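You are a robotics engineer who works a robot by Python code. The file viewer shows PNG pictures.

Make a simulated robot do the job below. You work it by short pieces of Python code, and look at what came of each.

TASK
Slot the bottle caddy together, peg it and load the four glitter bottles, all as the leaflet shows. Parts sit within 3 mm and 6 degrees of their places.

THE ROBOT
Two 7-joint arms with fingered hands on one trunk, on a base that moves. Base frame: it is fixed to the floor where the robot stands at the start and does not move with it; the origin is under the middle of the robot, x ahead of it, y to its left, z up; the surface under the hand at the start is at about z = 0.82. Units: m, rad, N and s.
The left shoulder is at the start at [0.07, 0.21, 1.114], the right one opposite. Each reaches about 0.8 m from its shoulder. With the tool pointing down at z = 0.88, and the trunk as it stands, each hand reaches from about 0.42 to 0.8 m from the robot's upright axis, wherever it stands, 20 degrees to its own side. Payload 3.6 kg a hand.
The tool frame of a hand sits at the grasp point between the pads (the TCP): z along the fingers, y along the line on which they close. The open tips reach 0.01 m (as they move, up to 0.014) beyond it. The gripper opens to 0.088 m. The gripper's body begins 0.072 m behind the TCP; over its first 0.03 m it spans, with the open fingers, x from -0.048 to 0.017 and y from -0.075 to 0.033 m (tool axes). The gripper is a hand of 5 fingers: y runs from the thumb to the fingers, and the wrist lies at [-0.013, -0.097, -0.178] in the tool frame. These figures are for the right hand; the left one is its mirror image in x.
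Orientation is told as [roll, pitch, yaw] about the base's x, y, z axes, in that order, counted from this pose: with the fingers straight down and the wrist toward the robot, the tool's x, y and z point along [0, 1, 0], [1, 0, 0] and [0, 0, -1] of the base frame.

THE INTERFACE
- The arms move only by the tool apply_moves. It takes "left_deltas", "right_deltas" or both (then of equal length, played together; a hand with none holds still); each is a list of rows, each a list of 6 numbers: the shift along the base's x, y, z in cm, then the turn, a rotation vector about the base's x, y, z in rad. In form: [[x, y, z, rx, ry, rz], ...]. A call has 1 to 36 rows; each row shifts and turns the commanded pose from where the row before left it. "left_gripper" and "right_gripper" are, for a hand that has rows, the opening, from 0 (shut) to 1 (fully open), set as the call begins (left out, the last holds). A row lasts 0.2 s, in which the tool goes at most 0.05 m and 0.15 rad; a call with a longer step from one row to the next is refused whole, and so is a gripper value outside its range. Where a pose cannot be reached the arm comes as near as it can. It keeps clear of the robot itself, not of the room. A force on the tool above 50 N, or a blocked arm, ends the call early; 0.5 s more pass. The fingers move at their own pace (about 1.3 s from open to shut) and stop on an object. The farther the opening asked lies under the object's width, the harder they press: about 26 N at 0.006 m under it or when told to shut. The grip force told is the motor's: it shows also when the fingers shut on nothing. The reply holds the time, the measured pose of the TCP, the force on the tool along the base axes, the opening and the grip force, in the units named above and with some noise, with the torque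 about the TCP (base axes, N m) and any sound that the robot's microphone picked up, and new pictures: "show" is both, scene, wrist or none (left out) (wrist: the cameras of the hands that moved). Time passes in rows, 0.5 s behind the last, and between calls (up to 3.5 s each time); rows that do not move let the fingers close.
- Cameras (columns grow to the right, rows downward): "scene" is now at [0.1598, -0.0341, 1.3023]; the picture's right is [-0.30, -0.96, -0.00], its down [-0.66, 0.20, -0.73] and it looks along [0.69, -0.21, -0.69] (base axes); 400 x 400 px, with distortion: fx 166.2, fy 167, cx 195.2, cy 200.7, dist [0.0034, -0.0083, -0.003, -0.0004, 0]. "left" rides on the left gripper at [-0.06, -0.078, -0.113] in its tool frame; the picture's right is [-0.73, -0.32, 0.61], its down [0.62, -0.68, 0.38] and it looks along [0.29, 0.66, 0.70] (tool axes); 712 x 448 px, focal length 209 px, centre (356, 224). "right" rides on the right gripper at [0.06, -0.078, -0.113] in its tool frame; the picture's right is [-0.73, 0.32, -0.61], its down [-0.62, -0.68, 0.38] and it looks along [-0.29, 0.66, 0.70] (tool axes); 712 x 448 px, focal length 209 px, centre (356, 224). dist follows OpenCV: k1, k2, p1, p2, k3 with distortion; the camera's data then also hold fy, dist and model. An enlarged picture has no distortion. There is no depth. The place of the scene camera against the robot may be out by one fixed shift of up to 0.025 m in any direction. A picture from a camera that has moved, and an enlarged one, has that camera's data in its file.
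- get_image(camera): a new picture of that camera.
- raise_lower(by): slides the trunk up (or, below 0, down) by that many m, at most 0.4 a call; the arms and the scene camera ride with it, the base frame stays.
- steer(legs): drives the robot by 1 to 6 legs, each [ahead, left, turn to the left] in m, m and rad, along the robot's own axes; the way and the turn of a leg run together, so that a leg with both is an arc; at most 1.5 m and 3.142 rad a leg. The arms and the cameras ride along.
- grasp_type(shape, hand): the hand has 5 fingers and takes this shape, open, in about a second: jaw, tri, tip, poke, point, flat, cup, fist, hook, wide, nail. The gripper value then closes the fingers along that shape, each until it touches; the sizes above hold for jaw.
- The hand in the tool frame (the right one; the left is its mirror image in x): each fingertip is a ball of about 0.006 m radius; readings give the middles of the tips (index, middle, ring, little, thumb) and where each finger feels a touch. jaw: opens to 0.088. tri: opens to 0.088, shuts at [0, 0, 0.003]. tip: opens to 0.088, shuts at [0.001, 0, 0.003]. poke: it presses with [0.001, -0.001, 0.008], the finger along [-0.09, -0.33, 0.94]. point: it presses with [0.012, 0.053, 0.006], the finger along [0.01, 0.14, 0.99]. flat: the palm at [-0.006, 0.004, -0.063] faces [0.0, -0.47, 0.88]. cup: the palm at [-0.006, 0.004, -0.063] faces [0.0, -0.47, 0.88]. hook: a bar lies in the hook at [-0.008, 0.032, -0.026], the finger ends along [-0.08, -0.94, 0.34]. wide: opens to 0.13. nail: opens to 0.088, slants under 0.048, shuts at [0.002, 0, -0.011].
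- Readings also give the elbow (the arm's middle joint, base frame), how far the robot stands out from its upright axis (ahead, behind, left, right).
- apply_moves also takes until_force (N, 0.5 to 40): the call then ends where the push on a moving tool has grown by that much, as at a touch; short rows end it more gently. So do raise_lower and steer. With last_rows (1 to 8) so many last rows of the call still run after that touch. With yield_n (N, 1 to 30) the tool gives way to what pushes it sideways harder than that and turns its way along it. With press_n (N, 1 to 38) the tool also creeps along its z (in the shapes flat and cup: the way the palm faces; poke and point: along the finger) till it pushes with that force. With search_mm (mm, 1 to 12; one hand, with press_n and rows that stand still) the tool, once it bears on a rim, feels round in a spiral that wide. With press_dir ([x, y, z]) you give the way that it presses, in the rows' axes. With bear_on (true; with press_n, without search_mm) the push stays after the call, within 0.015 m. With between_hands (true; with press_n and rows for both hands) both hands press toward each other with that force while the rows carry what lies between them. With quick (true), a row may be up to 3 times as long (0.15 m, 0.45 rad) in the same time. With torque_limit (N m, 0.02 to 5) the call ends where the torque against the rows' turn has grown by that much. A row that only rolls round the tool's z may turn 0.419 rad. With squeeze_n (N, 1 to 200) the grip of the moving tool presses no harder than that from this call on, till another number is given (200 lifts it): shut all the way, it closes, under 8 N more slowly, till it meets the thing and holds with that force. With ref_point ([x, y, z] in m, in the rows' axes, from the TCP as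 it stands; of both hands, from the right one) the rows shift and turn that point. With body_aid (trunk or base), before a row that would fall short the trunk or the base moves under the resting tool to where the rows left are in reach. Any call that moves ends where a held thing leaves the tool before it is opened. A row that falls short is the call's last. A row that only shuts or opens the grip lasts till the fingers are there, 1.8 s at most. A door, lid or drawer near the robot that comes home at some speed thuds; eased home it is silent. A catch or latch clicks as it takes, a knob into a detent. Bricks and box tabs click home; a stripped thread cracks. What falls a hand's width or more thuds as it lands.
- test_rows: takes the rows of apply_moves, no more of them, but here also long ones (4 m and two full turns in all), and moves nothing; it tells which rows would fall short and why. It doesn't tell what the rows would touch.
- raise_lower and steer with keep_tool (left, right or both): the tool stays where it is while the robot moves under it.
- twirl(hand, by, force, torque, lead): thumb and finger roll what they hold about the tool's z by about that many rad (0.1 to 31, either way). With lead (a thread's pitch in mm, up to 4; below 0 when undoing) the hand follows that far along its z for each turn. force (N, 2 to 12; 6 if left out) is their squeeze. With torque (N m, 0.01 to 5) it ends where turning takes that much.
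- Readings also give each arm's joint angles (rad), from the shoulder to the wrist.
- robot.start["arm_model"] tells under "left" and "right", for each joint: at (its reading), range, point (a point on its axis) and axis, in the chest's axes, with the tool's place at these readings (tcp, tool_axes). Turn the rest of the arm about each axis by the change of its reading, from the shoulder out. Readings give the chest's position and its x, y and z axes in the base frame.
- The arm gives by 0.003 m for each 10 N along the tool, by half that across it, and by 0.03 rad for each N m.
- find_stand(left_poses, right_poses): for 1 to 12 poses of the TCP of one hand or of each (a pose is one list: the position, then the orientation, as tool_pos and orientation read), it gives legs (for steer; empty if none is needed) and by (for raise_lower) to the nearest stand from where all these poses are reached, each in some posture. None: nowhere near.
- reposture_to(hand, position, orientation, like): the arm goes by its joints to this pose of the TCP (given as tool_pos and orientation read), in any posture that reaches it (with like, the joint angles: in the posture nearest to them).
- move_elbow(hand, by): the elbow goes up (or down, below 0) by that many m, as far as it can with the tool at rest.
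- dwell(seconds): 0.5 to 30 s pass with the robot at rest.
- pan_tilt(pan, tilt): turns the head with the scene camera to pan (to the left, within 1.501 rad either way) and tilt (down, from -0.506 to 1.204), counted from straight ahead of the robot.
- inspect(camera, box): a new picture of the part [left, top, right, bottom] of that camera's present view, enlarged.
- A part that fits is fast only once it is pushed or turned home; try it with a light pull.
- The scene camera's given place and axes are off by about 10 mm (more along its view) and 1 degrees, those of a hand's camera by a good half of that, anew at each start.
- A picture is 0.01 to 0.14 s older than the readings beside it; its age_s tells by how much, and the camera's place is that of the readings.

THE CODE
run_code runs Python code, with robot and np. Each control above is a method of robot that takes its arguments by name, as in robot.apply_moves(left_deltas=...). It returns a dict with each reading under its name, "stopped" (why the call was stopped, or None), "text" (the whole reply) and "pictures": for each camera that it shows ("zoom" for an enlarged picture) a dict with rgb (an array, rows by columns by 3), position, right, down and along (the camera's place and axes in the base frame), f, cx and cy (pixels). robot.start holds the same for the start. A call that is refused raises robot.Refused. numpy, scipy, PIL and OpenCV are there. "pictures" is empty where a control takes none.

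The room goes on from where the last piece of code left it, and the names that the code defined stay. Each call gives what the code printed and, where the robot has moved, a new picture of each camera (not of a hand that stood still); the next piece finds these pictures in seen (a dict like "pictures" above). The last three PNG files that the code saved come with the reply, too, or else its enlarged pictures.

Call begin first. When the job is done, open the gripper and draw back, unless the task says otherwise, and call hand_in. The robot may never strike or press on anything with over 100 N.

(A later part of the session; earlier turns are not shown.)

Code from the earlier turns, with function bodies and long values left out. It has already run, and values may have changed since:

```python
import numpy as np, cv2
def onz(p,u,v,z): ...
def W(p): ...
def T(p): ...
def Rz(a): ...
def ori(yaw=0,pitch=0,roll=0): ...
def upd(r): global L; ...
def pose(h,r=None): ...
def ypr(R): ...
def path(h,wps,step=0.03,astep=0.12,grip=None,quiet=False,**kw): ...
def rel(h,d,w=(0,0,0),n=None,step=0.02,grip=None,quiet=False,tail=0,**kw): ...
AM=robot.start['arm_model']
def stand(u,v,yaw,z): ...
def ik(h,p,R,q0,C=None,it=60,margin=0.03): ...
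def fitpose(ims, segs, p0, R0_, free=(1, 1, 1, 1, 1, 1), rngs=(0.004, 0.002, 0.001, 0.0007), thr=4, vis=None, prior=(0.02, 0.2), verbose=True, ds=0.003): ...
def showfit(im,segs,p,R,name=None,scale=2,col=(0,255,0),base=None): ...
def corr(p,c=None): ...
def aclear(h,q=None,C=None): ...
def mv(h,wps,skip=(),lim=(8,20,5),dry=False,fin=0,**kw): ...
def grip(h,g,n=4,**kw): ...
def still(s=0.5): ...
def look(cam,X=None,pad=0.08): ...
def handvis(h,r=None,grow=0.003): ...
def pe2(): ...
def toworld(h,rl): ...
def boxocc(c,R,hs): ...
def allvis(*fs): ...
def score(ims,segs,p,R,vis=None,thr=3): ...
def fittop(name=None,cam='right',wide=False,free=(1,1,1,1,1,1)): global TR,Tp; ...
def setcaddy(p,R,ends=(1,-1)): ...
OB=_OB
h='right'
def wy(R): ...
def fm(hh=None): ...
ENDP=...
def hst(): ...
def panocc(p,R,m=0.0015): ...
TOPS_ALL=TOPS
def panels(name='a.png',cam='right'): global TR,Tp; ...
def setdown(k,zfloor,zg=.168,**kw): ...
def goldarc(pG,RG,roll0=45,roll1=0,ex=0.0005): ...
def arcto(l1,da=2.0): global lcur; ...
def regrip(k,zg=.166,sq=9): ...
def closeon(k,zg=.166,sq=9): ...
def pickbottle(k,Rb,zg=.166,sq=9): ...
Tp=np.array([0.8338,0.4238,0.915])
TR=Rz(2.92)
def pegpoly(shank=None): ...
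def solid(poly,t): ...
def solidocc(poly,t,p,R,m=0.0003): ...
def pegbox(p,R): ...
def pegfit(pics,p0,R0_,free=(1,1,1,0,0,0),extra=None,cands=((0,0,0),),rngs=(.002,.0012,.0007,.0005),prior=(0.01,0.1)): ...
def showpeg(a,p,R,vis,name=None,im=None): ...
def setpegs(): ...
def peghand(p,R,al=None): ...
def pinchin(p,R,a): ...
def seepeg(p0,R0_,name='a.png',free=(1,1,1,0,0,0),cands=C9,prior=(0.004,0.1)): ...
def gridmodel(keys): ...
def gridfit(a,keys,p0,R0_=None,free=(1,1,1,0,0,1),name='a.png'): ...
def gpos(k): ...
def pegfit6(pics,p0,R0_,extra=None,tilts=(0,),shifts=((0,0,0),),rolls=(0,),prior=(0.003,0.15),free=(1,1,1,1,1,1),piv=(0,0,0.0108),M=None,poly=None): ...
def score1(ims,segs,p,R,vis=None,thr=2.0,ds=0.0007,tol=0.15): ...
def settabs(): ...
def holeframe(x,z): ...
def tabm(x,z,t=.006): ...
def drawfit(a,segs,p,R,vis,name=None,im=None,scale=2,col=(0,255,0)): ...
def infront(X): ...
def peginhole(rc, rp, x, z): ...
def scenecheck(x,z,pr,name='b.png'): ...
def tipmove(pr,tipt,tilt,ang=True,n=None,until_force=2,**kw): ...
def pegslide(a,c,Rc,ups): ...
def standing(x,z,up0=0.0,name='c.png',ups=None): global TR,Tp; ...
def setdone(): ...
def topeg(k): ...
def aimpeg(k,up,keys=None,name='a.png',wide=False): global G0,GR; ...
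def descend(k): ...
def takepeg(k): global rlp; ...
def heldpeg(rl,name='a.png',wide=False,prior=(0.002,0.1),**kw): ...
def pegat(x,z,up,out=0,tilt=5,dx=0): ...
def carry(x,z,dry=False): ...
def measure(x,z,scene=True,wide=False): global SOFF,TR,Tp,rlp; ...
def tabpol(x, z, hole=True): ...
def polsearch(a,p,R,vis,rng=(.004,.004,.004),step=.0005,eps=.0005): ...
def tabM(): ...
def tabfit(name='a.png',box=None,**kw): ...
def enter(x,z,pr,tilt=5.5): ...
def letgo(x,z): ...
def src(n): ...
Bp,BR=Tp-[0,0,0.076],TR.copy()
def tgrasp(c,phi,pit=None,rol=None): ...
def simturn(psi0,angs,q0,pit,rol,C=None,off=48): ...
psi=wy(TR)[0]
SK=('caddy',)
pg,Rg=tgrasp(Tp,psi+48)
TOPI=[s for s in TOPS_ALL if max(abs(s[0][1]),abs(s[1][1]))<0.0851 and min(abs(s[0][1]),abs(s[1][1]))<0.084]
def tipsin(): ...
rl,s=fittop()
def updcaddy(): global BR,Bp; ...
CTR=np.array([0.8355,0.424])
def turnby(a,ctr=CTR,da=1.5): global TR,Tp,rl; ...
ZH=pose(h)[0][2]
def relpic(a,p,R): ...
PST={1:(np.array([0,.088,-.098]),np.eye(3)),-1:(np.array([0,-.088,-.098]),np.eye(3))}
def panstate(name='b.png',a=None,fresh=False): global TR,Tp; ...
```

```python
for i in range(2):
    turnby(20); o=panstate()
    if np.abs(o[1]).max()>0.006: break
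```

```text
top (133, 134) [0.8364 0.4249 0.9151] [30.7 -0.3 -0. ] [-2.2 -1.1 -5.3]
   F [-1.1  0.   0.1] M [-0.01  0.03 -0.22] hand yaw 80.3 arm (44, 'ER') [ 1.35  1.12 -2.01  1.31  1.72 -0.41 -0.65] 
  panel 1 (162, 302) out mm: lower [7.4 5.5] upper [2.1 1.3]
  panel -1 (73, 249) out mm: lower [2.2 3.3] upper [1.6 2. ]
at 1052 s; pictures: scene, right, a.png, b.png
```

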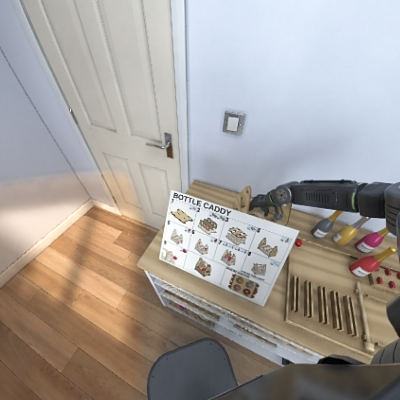

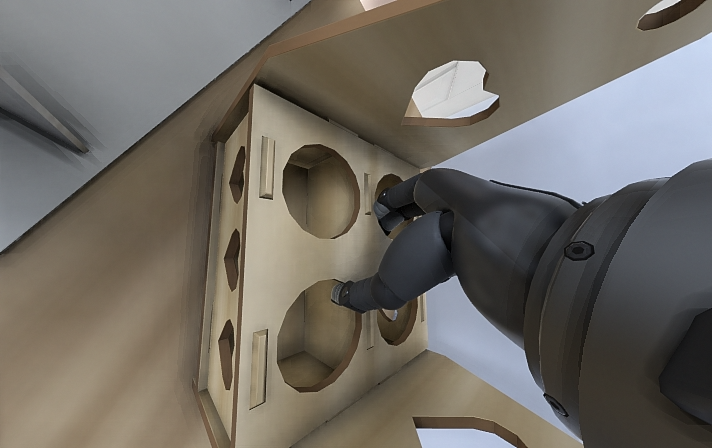

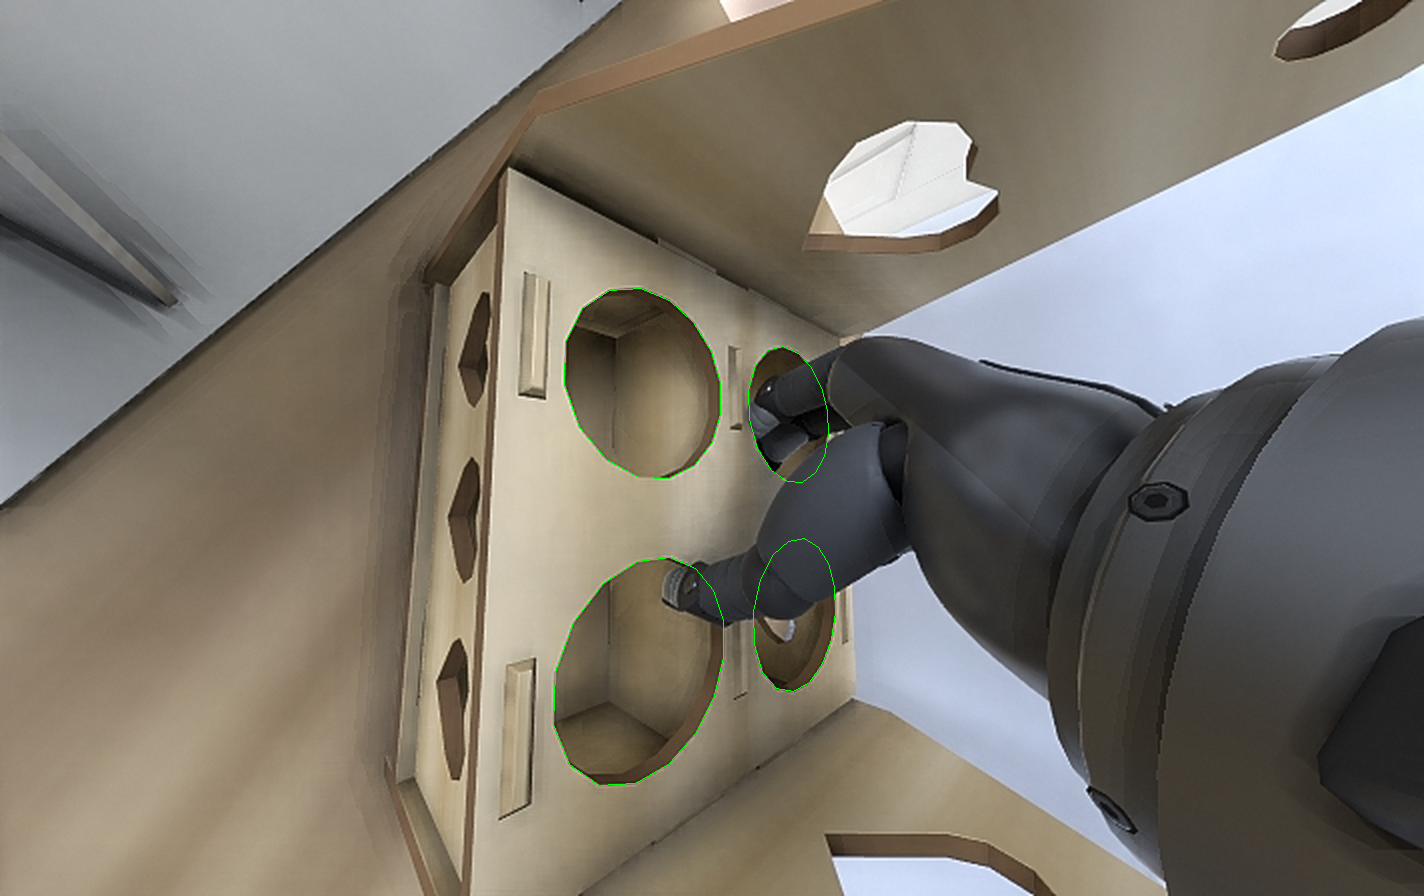

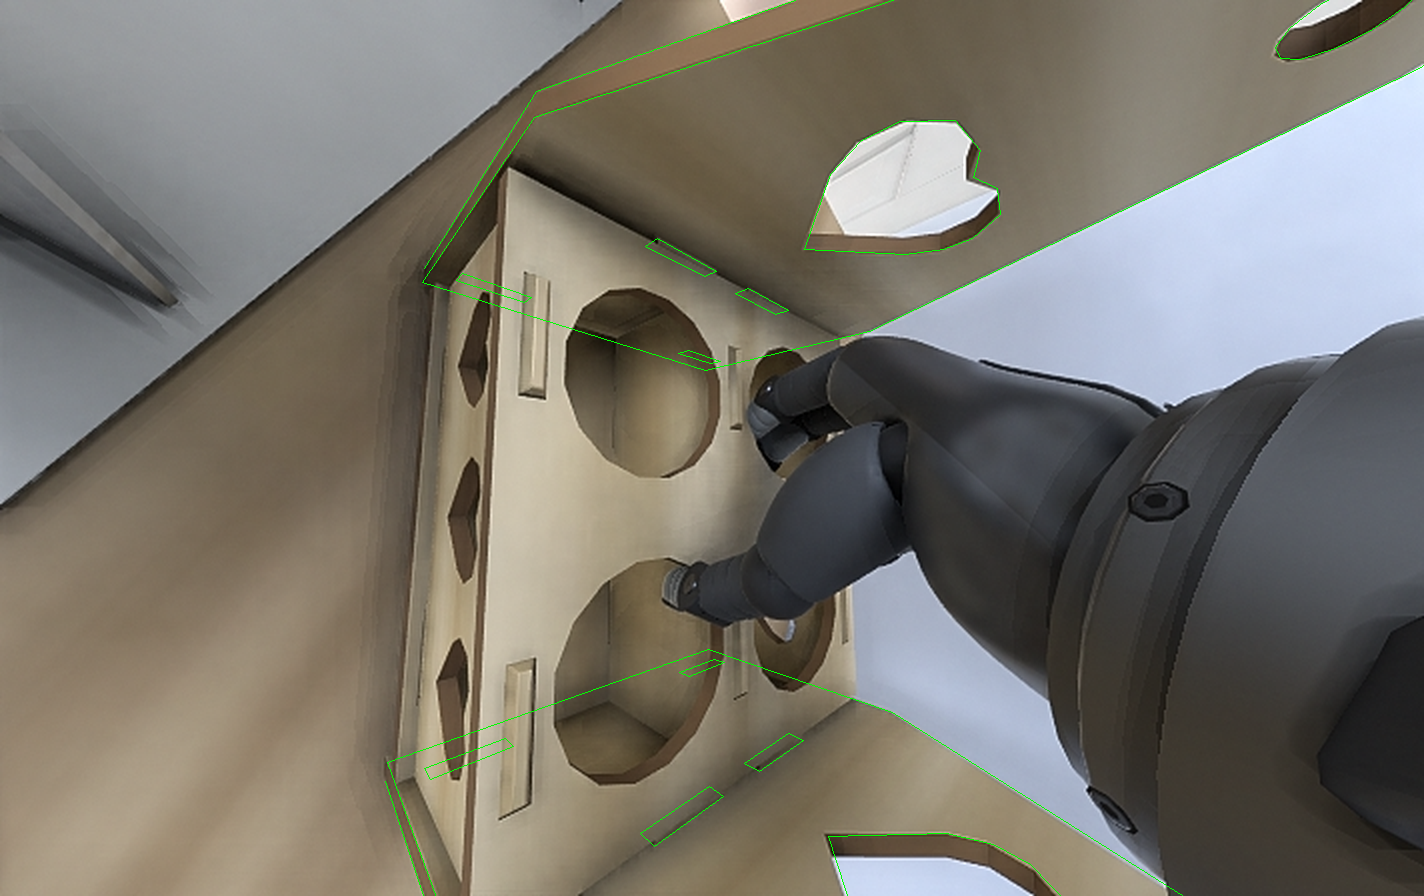

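```python
def slide(dx,dy,a=0,n=None,pan=True):
    global Tp,TR,rl
    p,R=pose(h); ps=wy(TR)[0]; n=n or int(np.ceil(max(abs(a)/1.5,np.hypot(dx,dy)/0.002))); c=np.array([Tp[0],Tp[1],p[2]]); c1=c.copy(); wps=[]
    dz=np.clip(ZH-p[2],-0.001,0.001)
    for i in range(1,n+1):
        c1=c1+Rz(ps+a*(i-.5)/n)@[dx/n,dy/n,dz/n]; wps.append((c1+Rz(a*i/n)@(p-c),Rz(a*i/n)@R))
    r=path(h,wps,quiet=True,until_force=8); M=T(L[h+'_wrist_torque'])
    Tp,TR=toworld(h,rl); rl,s=fittop('a.png')
    if s[0]<0.7*s[1]: rl,s=fittop('a.png',wide=True)
    updcaddy(); print('   F',fm().round(1),'M',M.round(2),'hand yaw',ypr(pose(h)[1])[0].round(1),'arm',aclear(h),np.round(L[h+'_joint angles'],2),r['stopped'] or '')
    assert not r['stopped'] and s[0]>0.7*s[1]
    return panstate() if pan else None
o=slide(0,0.010)
```

```text
top (134, 136) [0.834  0.4316 0.9151] [34.4  0.1  0. ] [-3.3 -0.7 -5.1]
   F [ 0.1 -1.8  0.5] M [-0.04  0.05 -0.03] hand yaw 80.5 arm (49, 'ER') [ 1.36  1.11 -2.02  1.32  1.68 -0.41 -0.6 ] 
  panel 1 (159, 314) out mm: lower [3.8 0.9] upper [2.7 1.6]
  panel -1 (77, 246) out mm: lower [3.1 3.6] upper [1.9 2.1]
at 1053 s; pictures: scene, right, a.png, b.png
```

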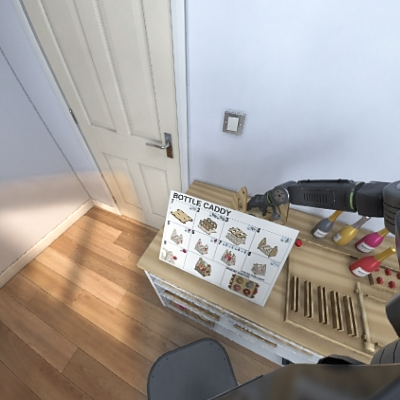

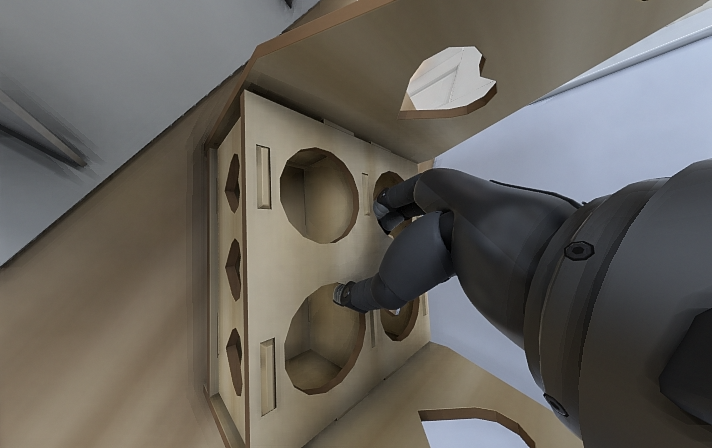

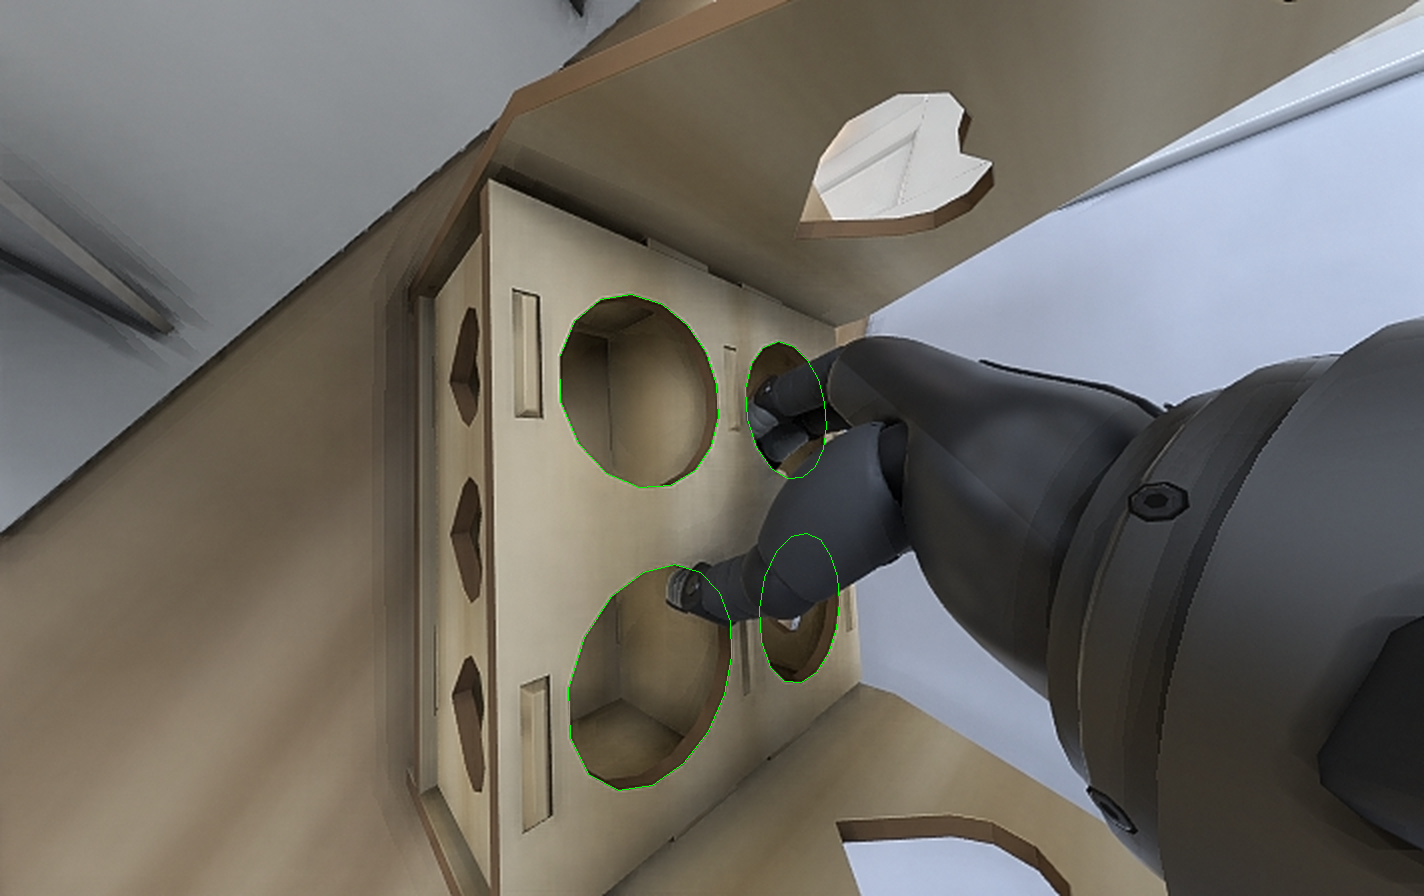

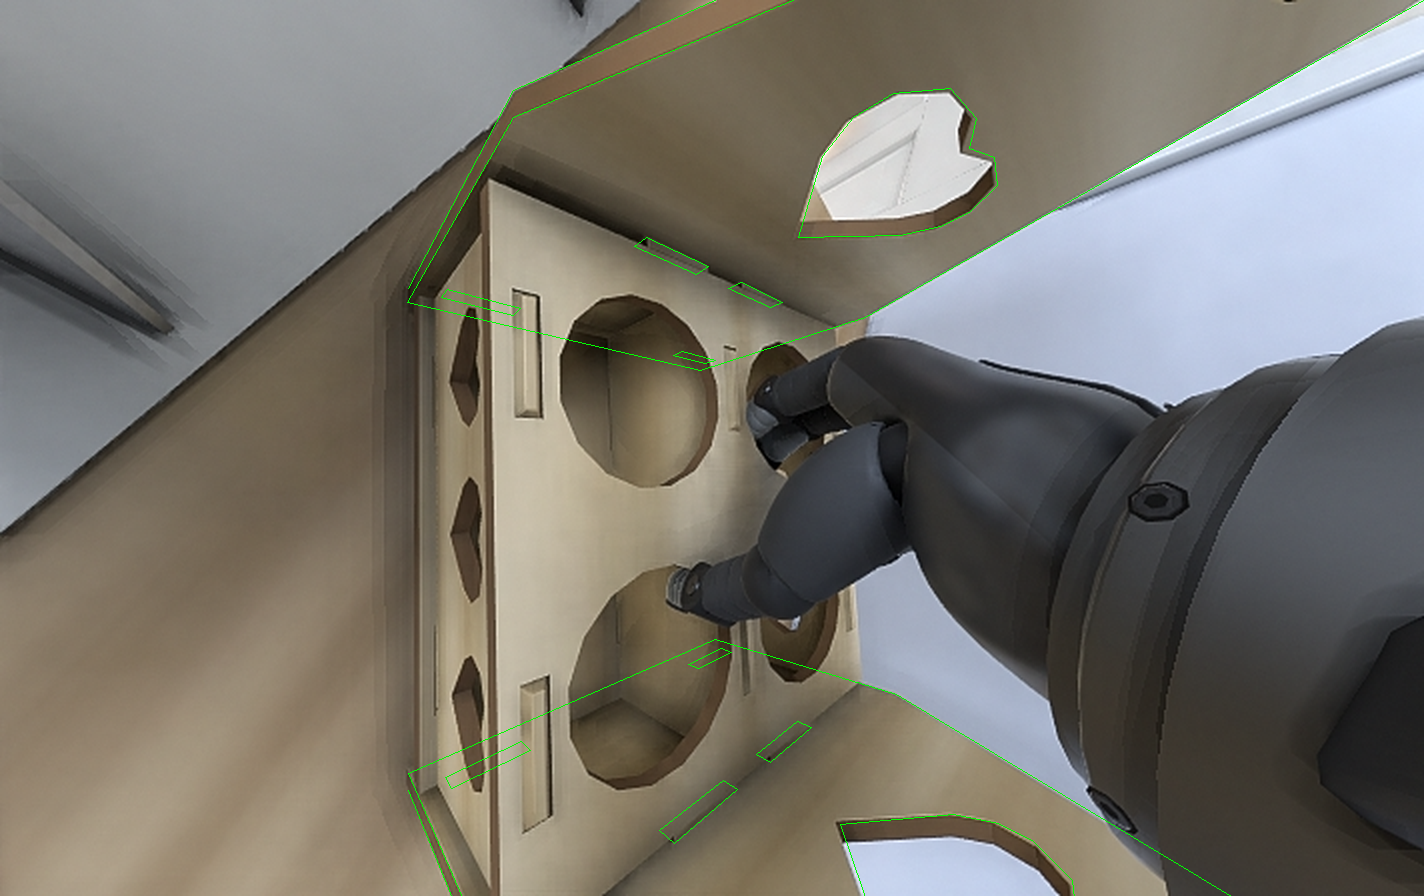

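```python
a=look(h); print([T(onz(corr(a),u/2,v/2,0.819)).round(3) for u,v in((0,535),(250,331),(500,127))])
o=slide(0.02,0.002)
o=slide(0.0,0.009,20)
```

```text
[array([0.696, 0.348, 0.819]), array([0.695, 0.419, 0.819]), array([0.694, 0.557, 0.819])]
 top (133, 134) [0.8452 0.4469 0.9159] [34.2  0.1  0. ] [-1.4 -0.4 -4.8]
   F [ 0.1 -0.2 -1.6] M [-0.08  0.02 -0.02] hand yaw 80.7 arm (45, 'ER') [ 1.34  1.05 -1.97  1.23  1.75 -0.44 -0.68] 
  panel 1 (153, 316) out mm: lower [4.4 1.5] upper [3.3 2.2]
  panel -1 (73, 249) out mm: lower [3. 3.] upper [2.3 2.3]
 top (133, 135) [0.8387 0.4539 0.9153] [54.8 -0.   0.1] [-1.  -0.1 -4.7]
   F [ 0.3 -0.3 -2.1] M [-0.1  -0.04 -0.04] hand yaw 101.0 arm (46, 'ER') [ 1.2   1.04 -1.74  1.13  2.04 -0.62 -1.34] 
  panel 1 (142, 315) out mm: lower [4.1 1.5] upper [3.1 2.1]
  panel -1 (72, 249) out mm: lower [2.9 3.1] upper [2.1 2.2]
at 1060 s; pictures: scene, right, a.png, b.png
```

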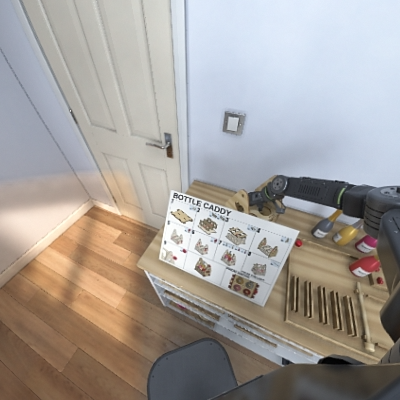

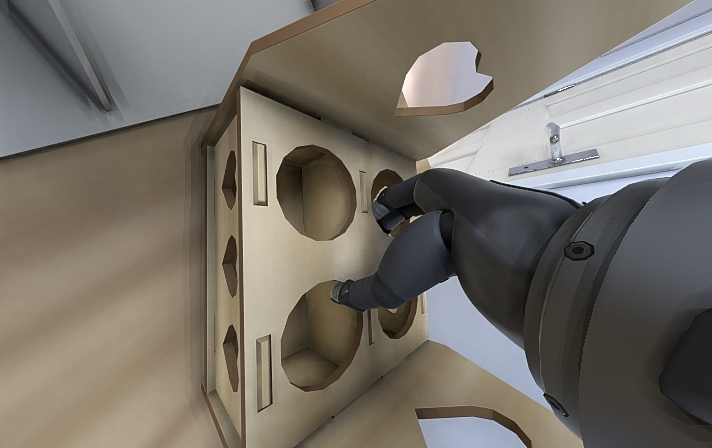

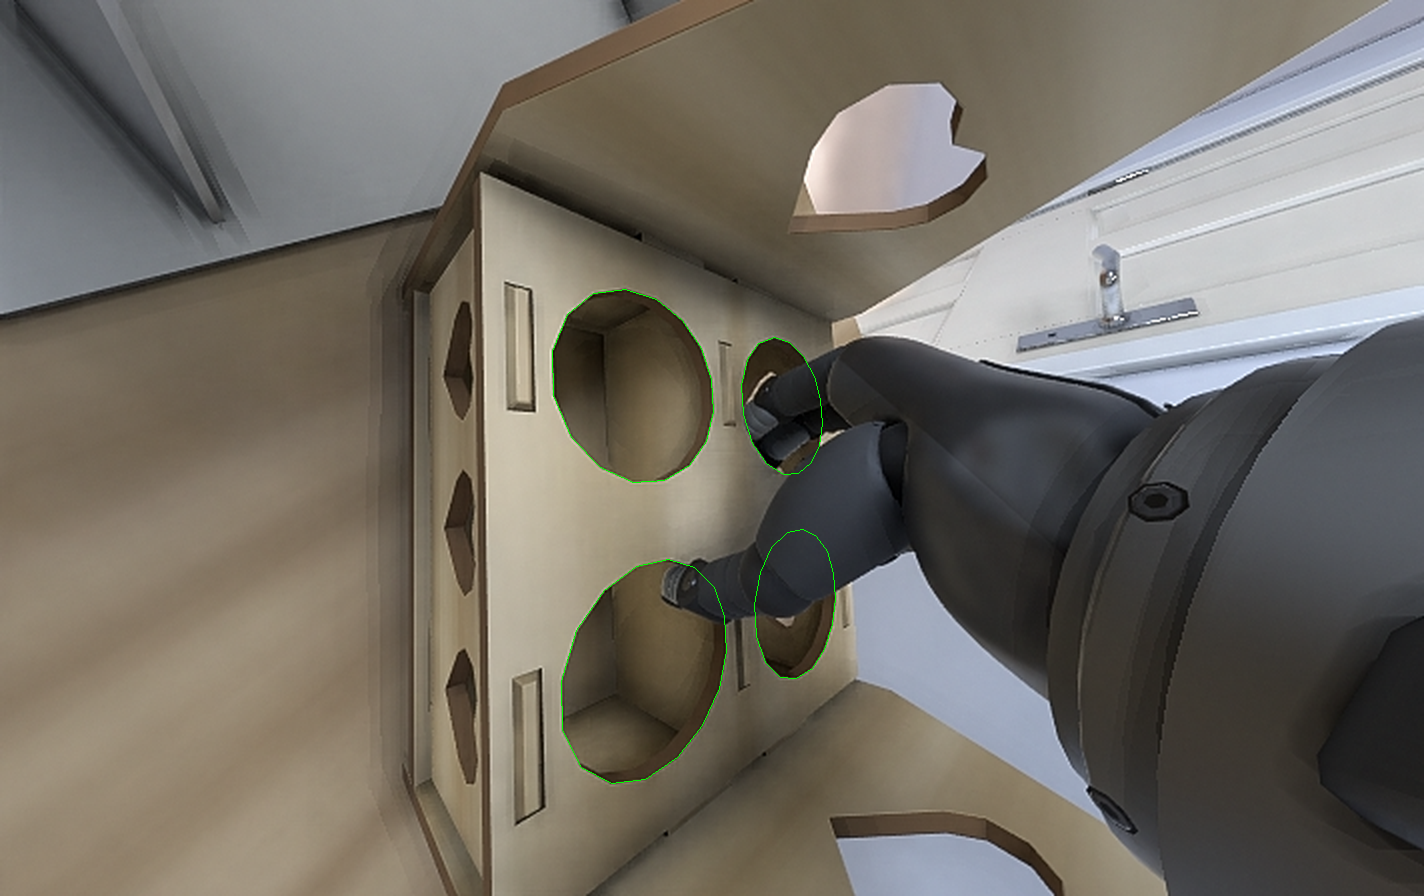

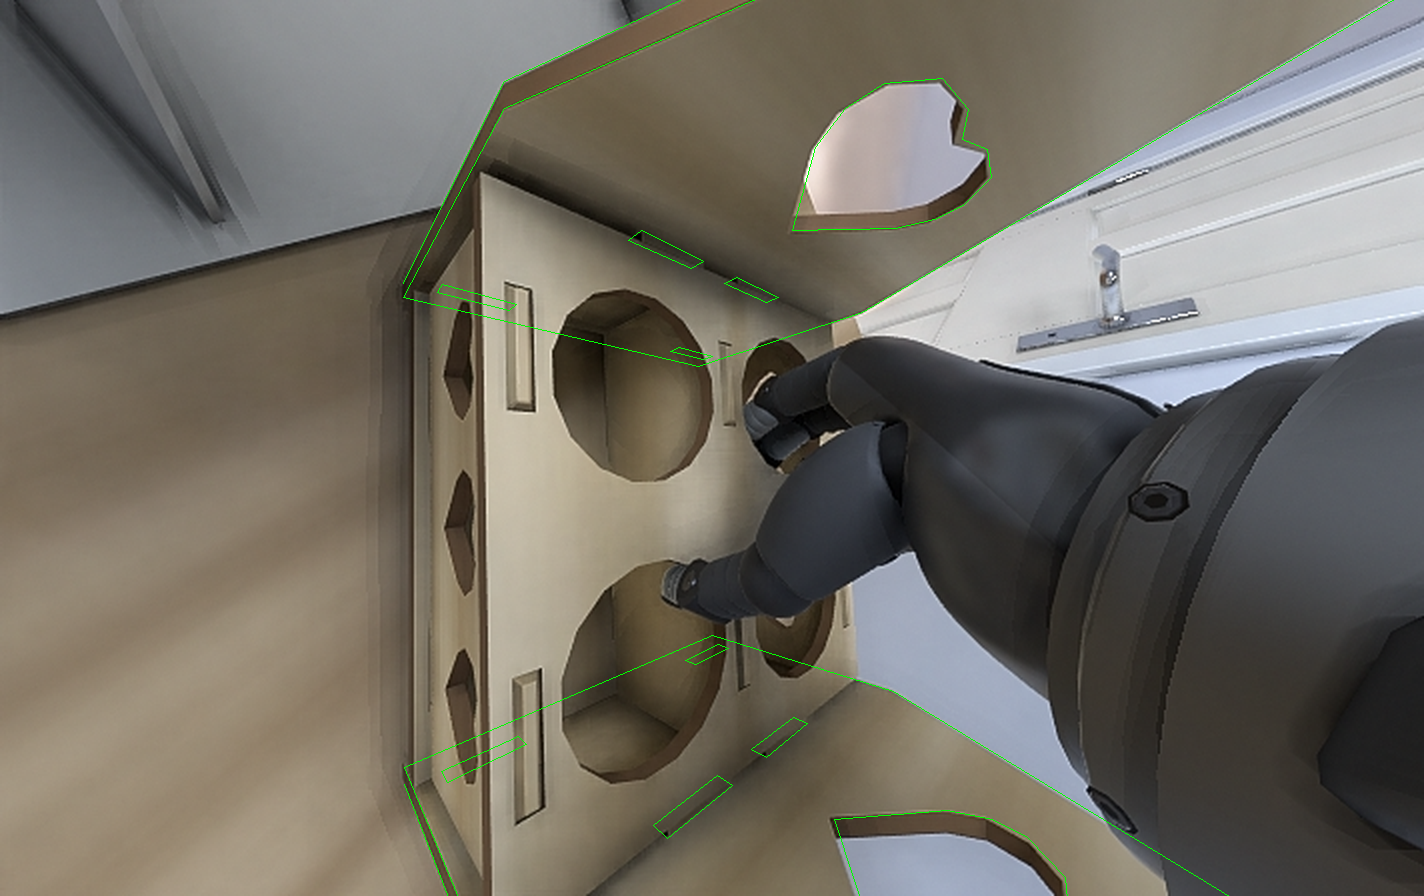

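```python
o=slide(0.0,0.004,20)
if np.abs(o[1]).max()<0.0065: o=slide(-0.004,0.004,20)
```

```text
top (132, 137) [0.8353 0.4558 0.9154] [73.5 -0.1  0. ] [-1.   0.1 -5.6]
   F [-0.2  0.2 -0.4] M [-0.07 -0.03 -0.11] hand yaw 120.7 arm (45, 'ER') [ 1.16  0.99 -1.66  0.98  2.2  -0.84 -1.83] 
  panel 1 (167, 314) out mm: lower [2.9 0.7] upper [2.4 1.6]
  panel -1 (62, 251) out mm: lower [2.7 3.4] upper [2.  2.2]
 top (132, 136) [0.8306 0.452  0.9147] [95.7 -0.   0.1] [-1.6  0.2 -5.7]
   F [ 0.6 -0.4  0.6] M [-0.04 -0.04 -0.01] hand yaw 140.9 arm (48, 'ER') [ 1.13  0.91 -1.58  0.81  2.22 -1.1  -2.22] 
  panel 1 (166, 314) out mm: lower [2.7 0.6] upper [2.4 1.6]
  panel -1 (73, 252) out mm: lower [2.  3.3] upper [1.7 2.2]
at 1067 s; pictures: scene, right, a.png, b.png
```

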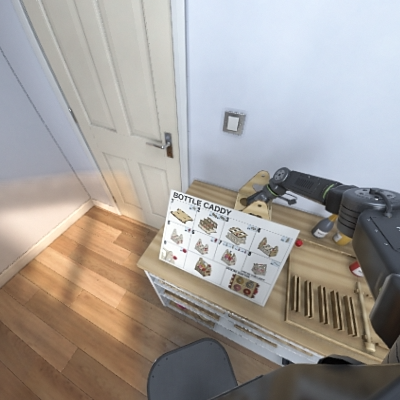

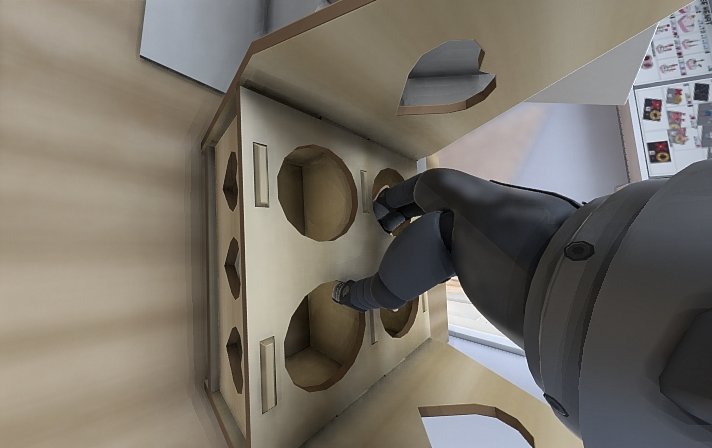

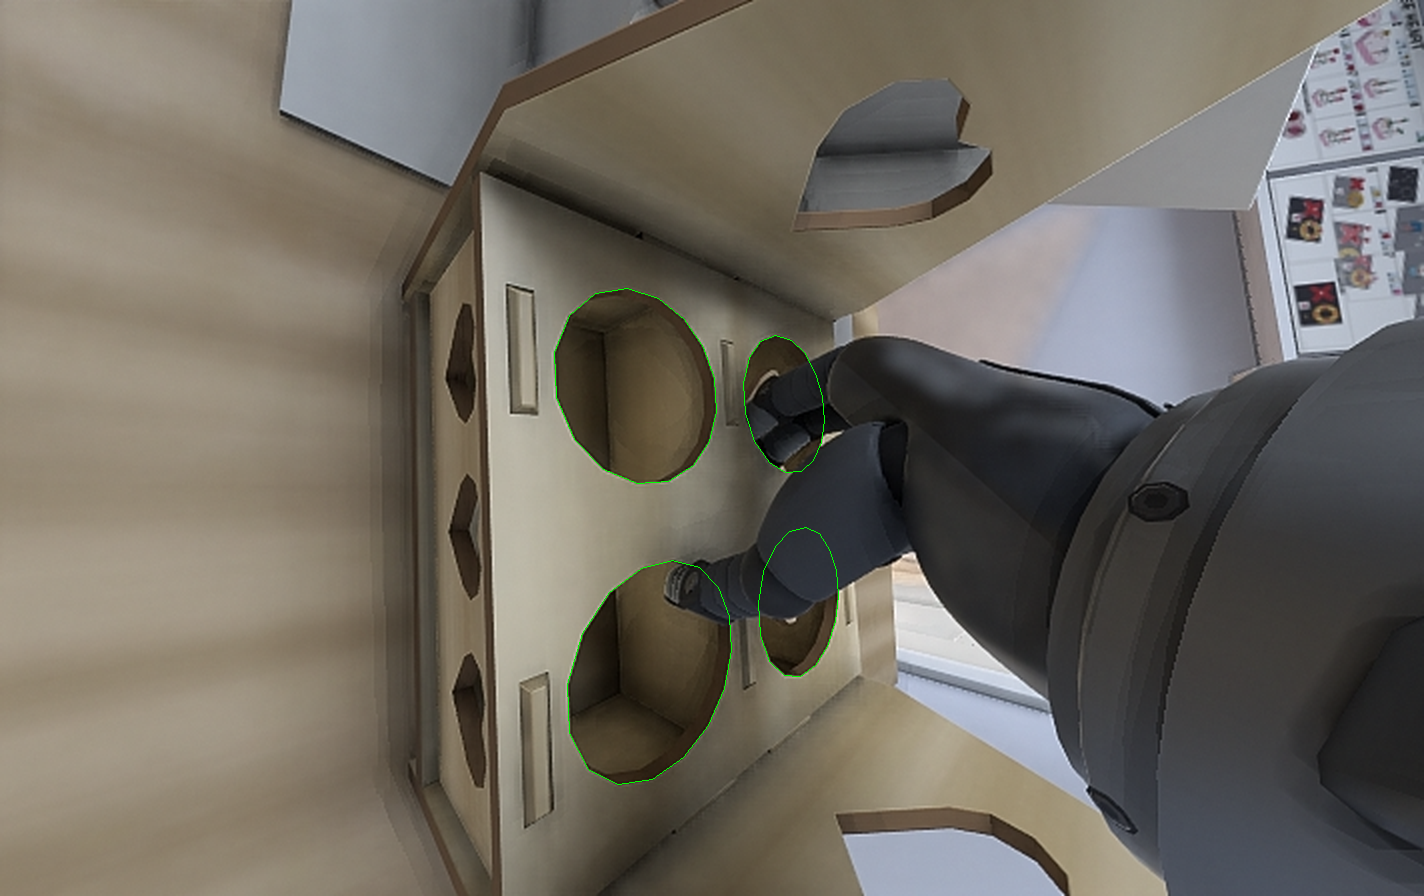

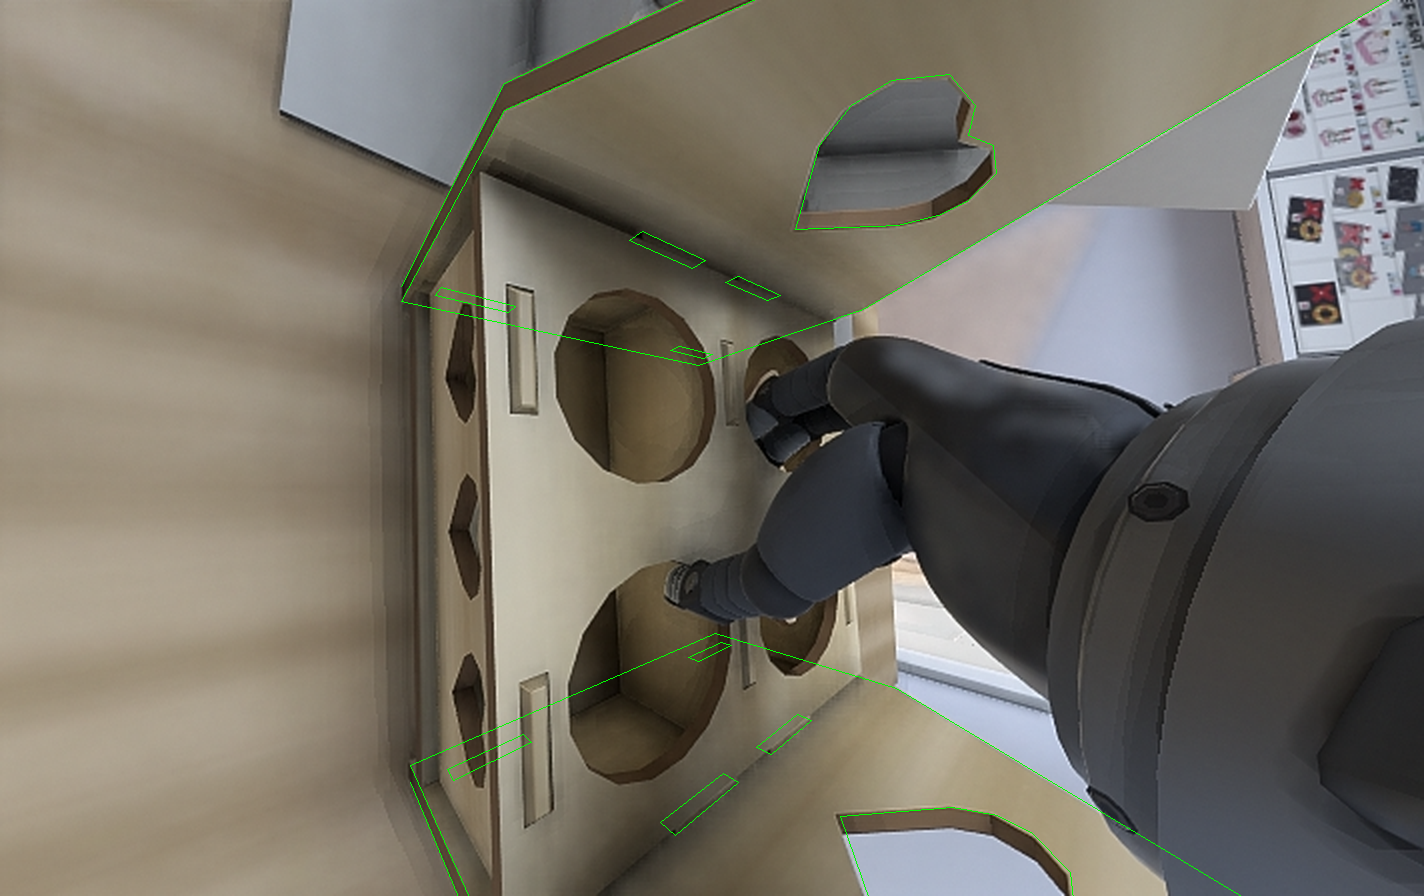

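```python
print(np.array(AM[h]['range']).round(2).tolist())
psi=wy(TR)[0]
print(simturn(psi,[0,5,10,15,20],L[h+'_joint angles'],10,-15,off=45)[0])
for st in[(0.139,0.403,42,1.32),(0.139,0.403,42,1.39),(0.143,0.5,40,1.39),(0.15,0.55,25,1.39),(0.152,0.6,20,1.35)]:
    C=stand(*st); Tp0=Tp.copy(); Tp=np.array([0.84,0.435,0.915])
    for pit,rol in((10,-15),(16,-12)):
        p,R=tgrasp(Tp,183+48-180,pit,rol); q,e=ik(h,p,R,[1.4,1.08,-2.08,1.4,1.01,-0.53,0.52],C)
        o,q=simturn(3,[0,-20,-40,-60,-78,-88],q,pit,rol,C); print(st,pit,[(x[1][0],x[1][1],x[2],x[4]) for x in o],q.round(2))
    Tp=Tp0
```

```text
[[-1.15, 2.97], [-0.4, 2.57], [-2.57, 2.57], [0.03, 2.51], [-2.86, 2.86], [-1.41, 1.41], [-3.0, 3.0]]
[(0, (47, 'ER'), 0.3, -1.11, 0), (5, (47, 'ER'), 0.24, -1.18, 0), (10, (47, 'ER'), 0.17, -1.25, 0), (15, (42, 'EL'), 0.1, -1.32, 0), (20, (32, 'EL'), 0.03, -1.38, 0)]
(0.139, 0.403, 42, 1.32) 10 [(44, 'ER', 0.48, 0), (42, 'ER', 0.54, 0), (33, 'ER', 0.48, 0), (21, 'ER', 0.31, 0), (21, 'ER', 0.17, 0), (21, 'ER', 0.11, 0)] [ 1.28  0.72 -1.88  0.89  1.22 -1.3   1.63]
(0.139, 0.403, 42, 1.32) 16 [(40, 'ER', 0.44, 0), (35, 'ER', 0.42, 0), (29, 'ER', 0.43, 0), (28, 'ER', 0.43, 0), (29, 'ER', 0.31, 0), (30, 'ER', 0.25, 0)] [ 1.37  0.73 -2.07  0.88  1.46 -1.16  1.58]
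(0.139, 0.403, 42, 1.39) 10 [(44, 'ER', 0.46, 0), (44, 'ER', 0.56, 0), (39, 'ER', 0.62, 0), (28, 'ER', 0.44, 0), (23, 'ER', 0.32, 0), (21, 'ER', 0.26, 0)] [ 1.09  0.5  -1.8   0.46  1.23 -1.16  1.48]
(0.139, 0.403, 42, 1.39) 16 [(40, 'ER', 0.45, 0), (39, 'ER', 0.38, 0), (33, 'ER', 0.39, 0), (30, 'ER', 0.41, 0), (29, 'ER', 0.45, 0), (28, 'ER', 0.38, 0)] [ 1.15  0.52 -2.07  0.45  1.61 -1.04  1.4 ]
(0.143, 0.5, 40, 1.39) 10 [(44, 'ER', 0.41, 0), (44, 'ER', 0.6, 0), (41, 'ER', 0.68, 0), (31, 'ER', 0.49, 0), (26, 'ER', 0.35, 0), (26, 'ER', 0.28, 0)] [ 1.07  0.79 -1.77  0.83  1.12 -1.13  1.57]
(0.143, 0.5, 40, 1.39) 16 [(40, 'ER', 0.39, 0), (40, 'ER', 0.28, 0), (36, 'ER', 0.3, 0), (33, 'ER', 0.33, 0), (32, 'ER', 0.37, 0), (32, 'ER', 0.39, 0)] [ 1.23  0.77 -2.18  0.79  1.54 -0.93  1.49]
(0.15, 0.55, 25, 1.39) 10 [(44, 'ER', 0.35, 0), (44, 'ER', 0.28, 0), (44, 'ER', 0.36, 0), (38, 'ER', 0.42, 0), (28, 'ER', 0.46, 0), (24, 'ER', 0.39, 0)] [ 1.16  0.41 -2.05  0.5   1.35 -1.03  1.38]
(0.15, 0.55, 25, 1.39) 16 [(40, 'ER', 0.48, 0), (40, 'ER', 0.27, 0), (38, 'ER', 0.19, 0), (32, 'ER', 0.19, 0), (29, 'ER', 0.22, 0), (27, 'ER', 0.26, 0)] [ 1.18  0.38 -2.3   0.39  1.79 -0.93  1.2 ]
(0.152, 0.6, 20, 1.35) 10 [(44, 'ER', 0.41, 0), (44, 'ER', 0.23, 0), (44, 'ER', 0.27, 0), (38, 'ER', 0.32, 0), (28, 'ER', 0.36, 0), (23, 'ER', 0.38, 0)] [ 1.31  0.49 -2.17  0.72  1.38 -1.04  1.4 ]
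(0.152, 0.6, 20, 1.35) 16 [(40, 'ER', 0.5, 0), (40, 'ER', 0.32, 0), (38, 'ER', 0.24, 0), (32, 'ER', 0.22, 0), (28, 'ER', 0.24, 0), (28, 'ER', 0.26, 0)] [ 1.33  0.46 -2.3   0.63  1.68 -0.95  1.24]
at 1067 s; pictures: none, as the robot has not moved
```

```python
o=slide(-0.012,0.0,10)
if fm()[2]<-1: rel(h,[0,0,-0.001],n=2,tail=2,quiet=True); hst()
grip(h,0.72,n=5,quiet=True); rl,s=fittop(); updcaddy()
p0,R0_=pose(h)
mv(h,[(p0+[0,0,0.05],None)],step=0.012,skip=SK,until_force=3)
mv(h,[(p0+[-0.005,-0.01,0.15],None),(p0+[-0.02,-0.02,0.22],ori(110,15,-10))],dry=True,skip=SK)
```

```text
top (132, 138) [0.832  0.439  0.9156] [104.2  -0.1  -0. ] [-0.9  0.2 -5.9]
   F [-0.  -0.2  0.3] M [-0.03 -0.07  0.  ] hand yaw 151.0 arm (45, 'ER') [ 1.12  0.86 -1.56  0.66  2.21 -1.25 -2.43] 
  panel 1 (152, 312) out mm: lower [2.8 0.5] upper [2.1 1.2]
  panel -1 (65, 249) out mm: lower [0.6 2.6] upper [1.1 1.9]
 top (120, 124) [0.8324 0.4386 0.915 ] [104.    0.1   0. ] [-1.1  0.5 -4.8]
check {'hand': (33, 'EL', 21), 'arm': (47, 'ER'), 'held': (999,), 'margin': 0.13, 'err': 0.0001, 'q': array([ 1.22,  0.96, -1.57,  0.84,  2.17, -1.29, -2.31])} 
t=1074.9 stop=None baseT=(0.139,0.403,42.1) chest_z=1.3179
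 right: p=[0.8322 0.4401 0.9592] ypr=[151.    9.9 -15.3] F=[-0.2  0.2  0.3] M=[0.05 0.02 0.  ] gap=0.0634 gf=0.2 el=[0.632 0.241 1.253] q=[ 1.23  0.96 -1.6   0.85  2.19 -1.27 -2.32]
  | stops so far: 1
  arm clear (62, 'ER')
check {'hand': (26, 'EL', 21), 'arm': (68, 'ER'), 'held': (999,), 'margin': 0.02, 'err': 0.0002, 'q': array([ 1.67,  1.29, -1.66,  1.48,  1.86, -1.25, -1.13])}
at 1075 s; pictures: scene, right, a.png, b.png
```

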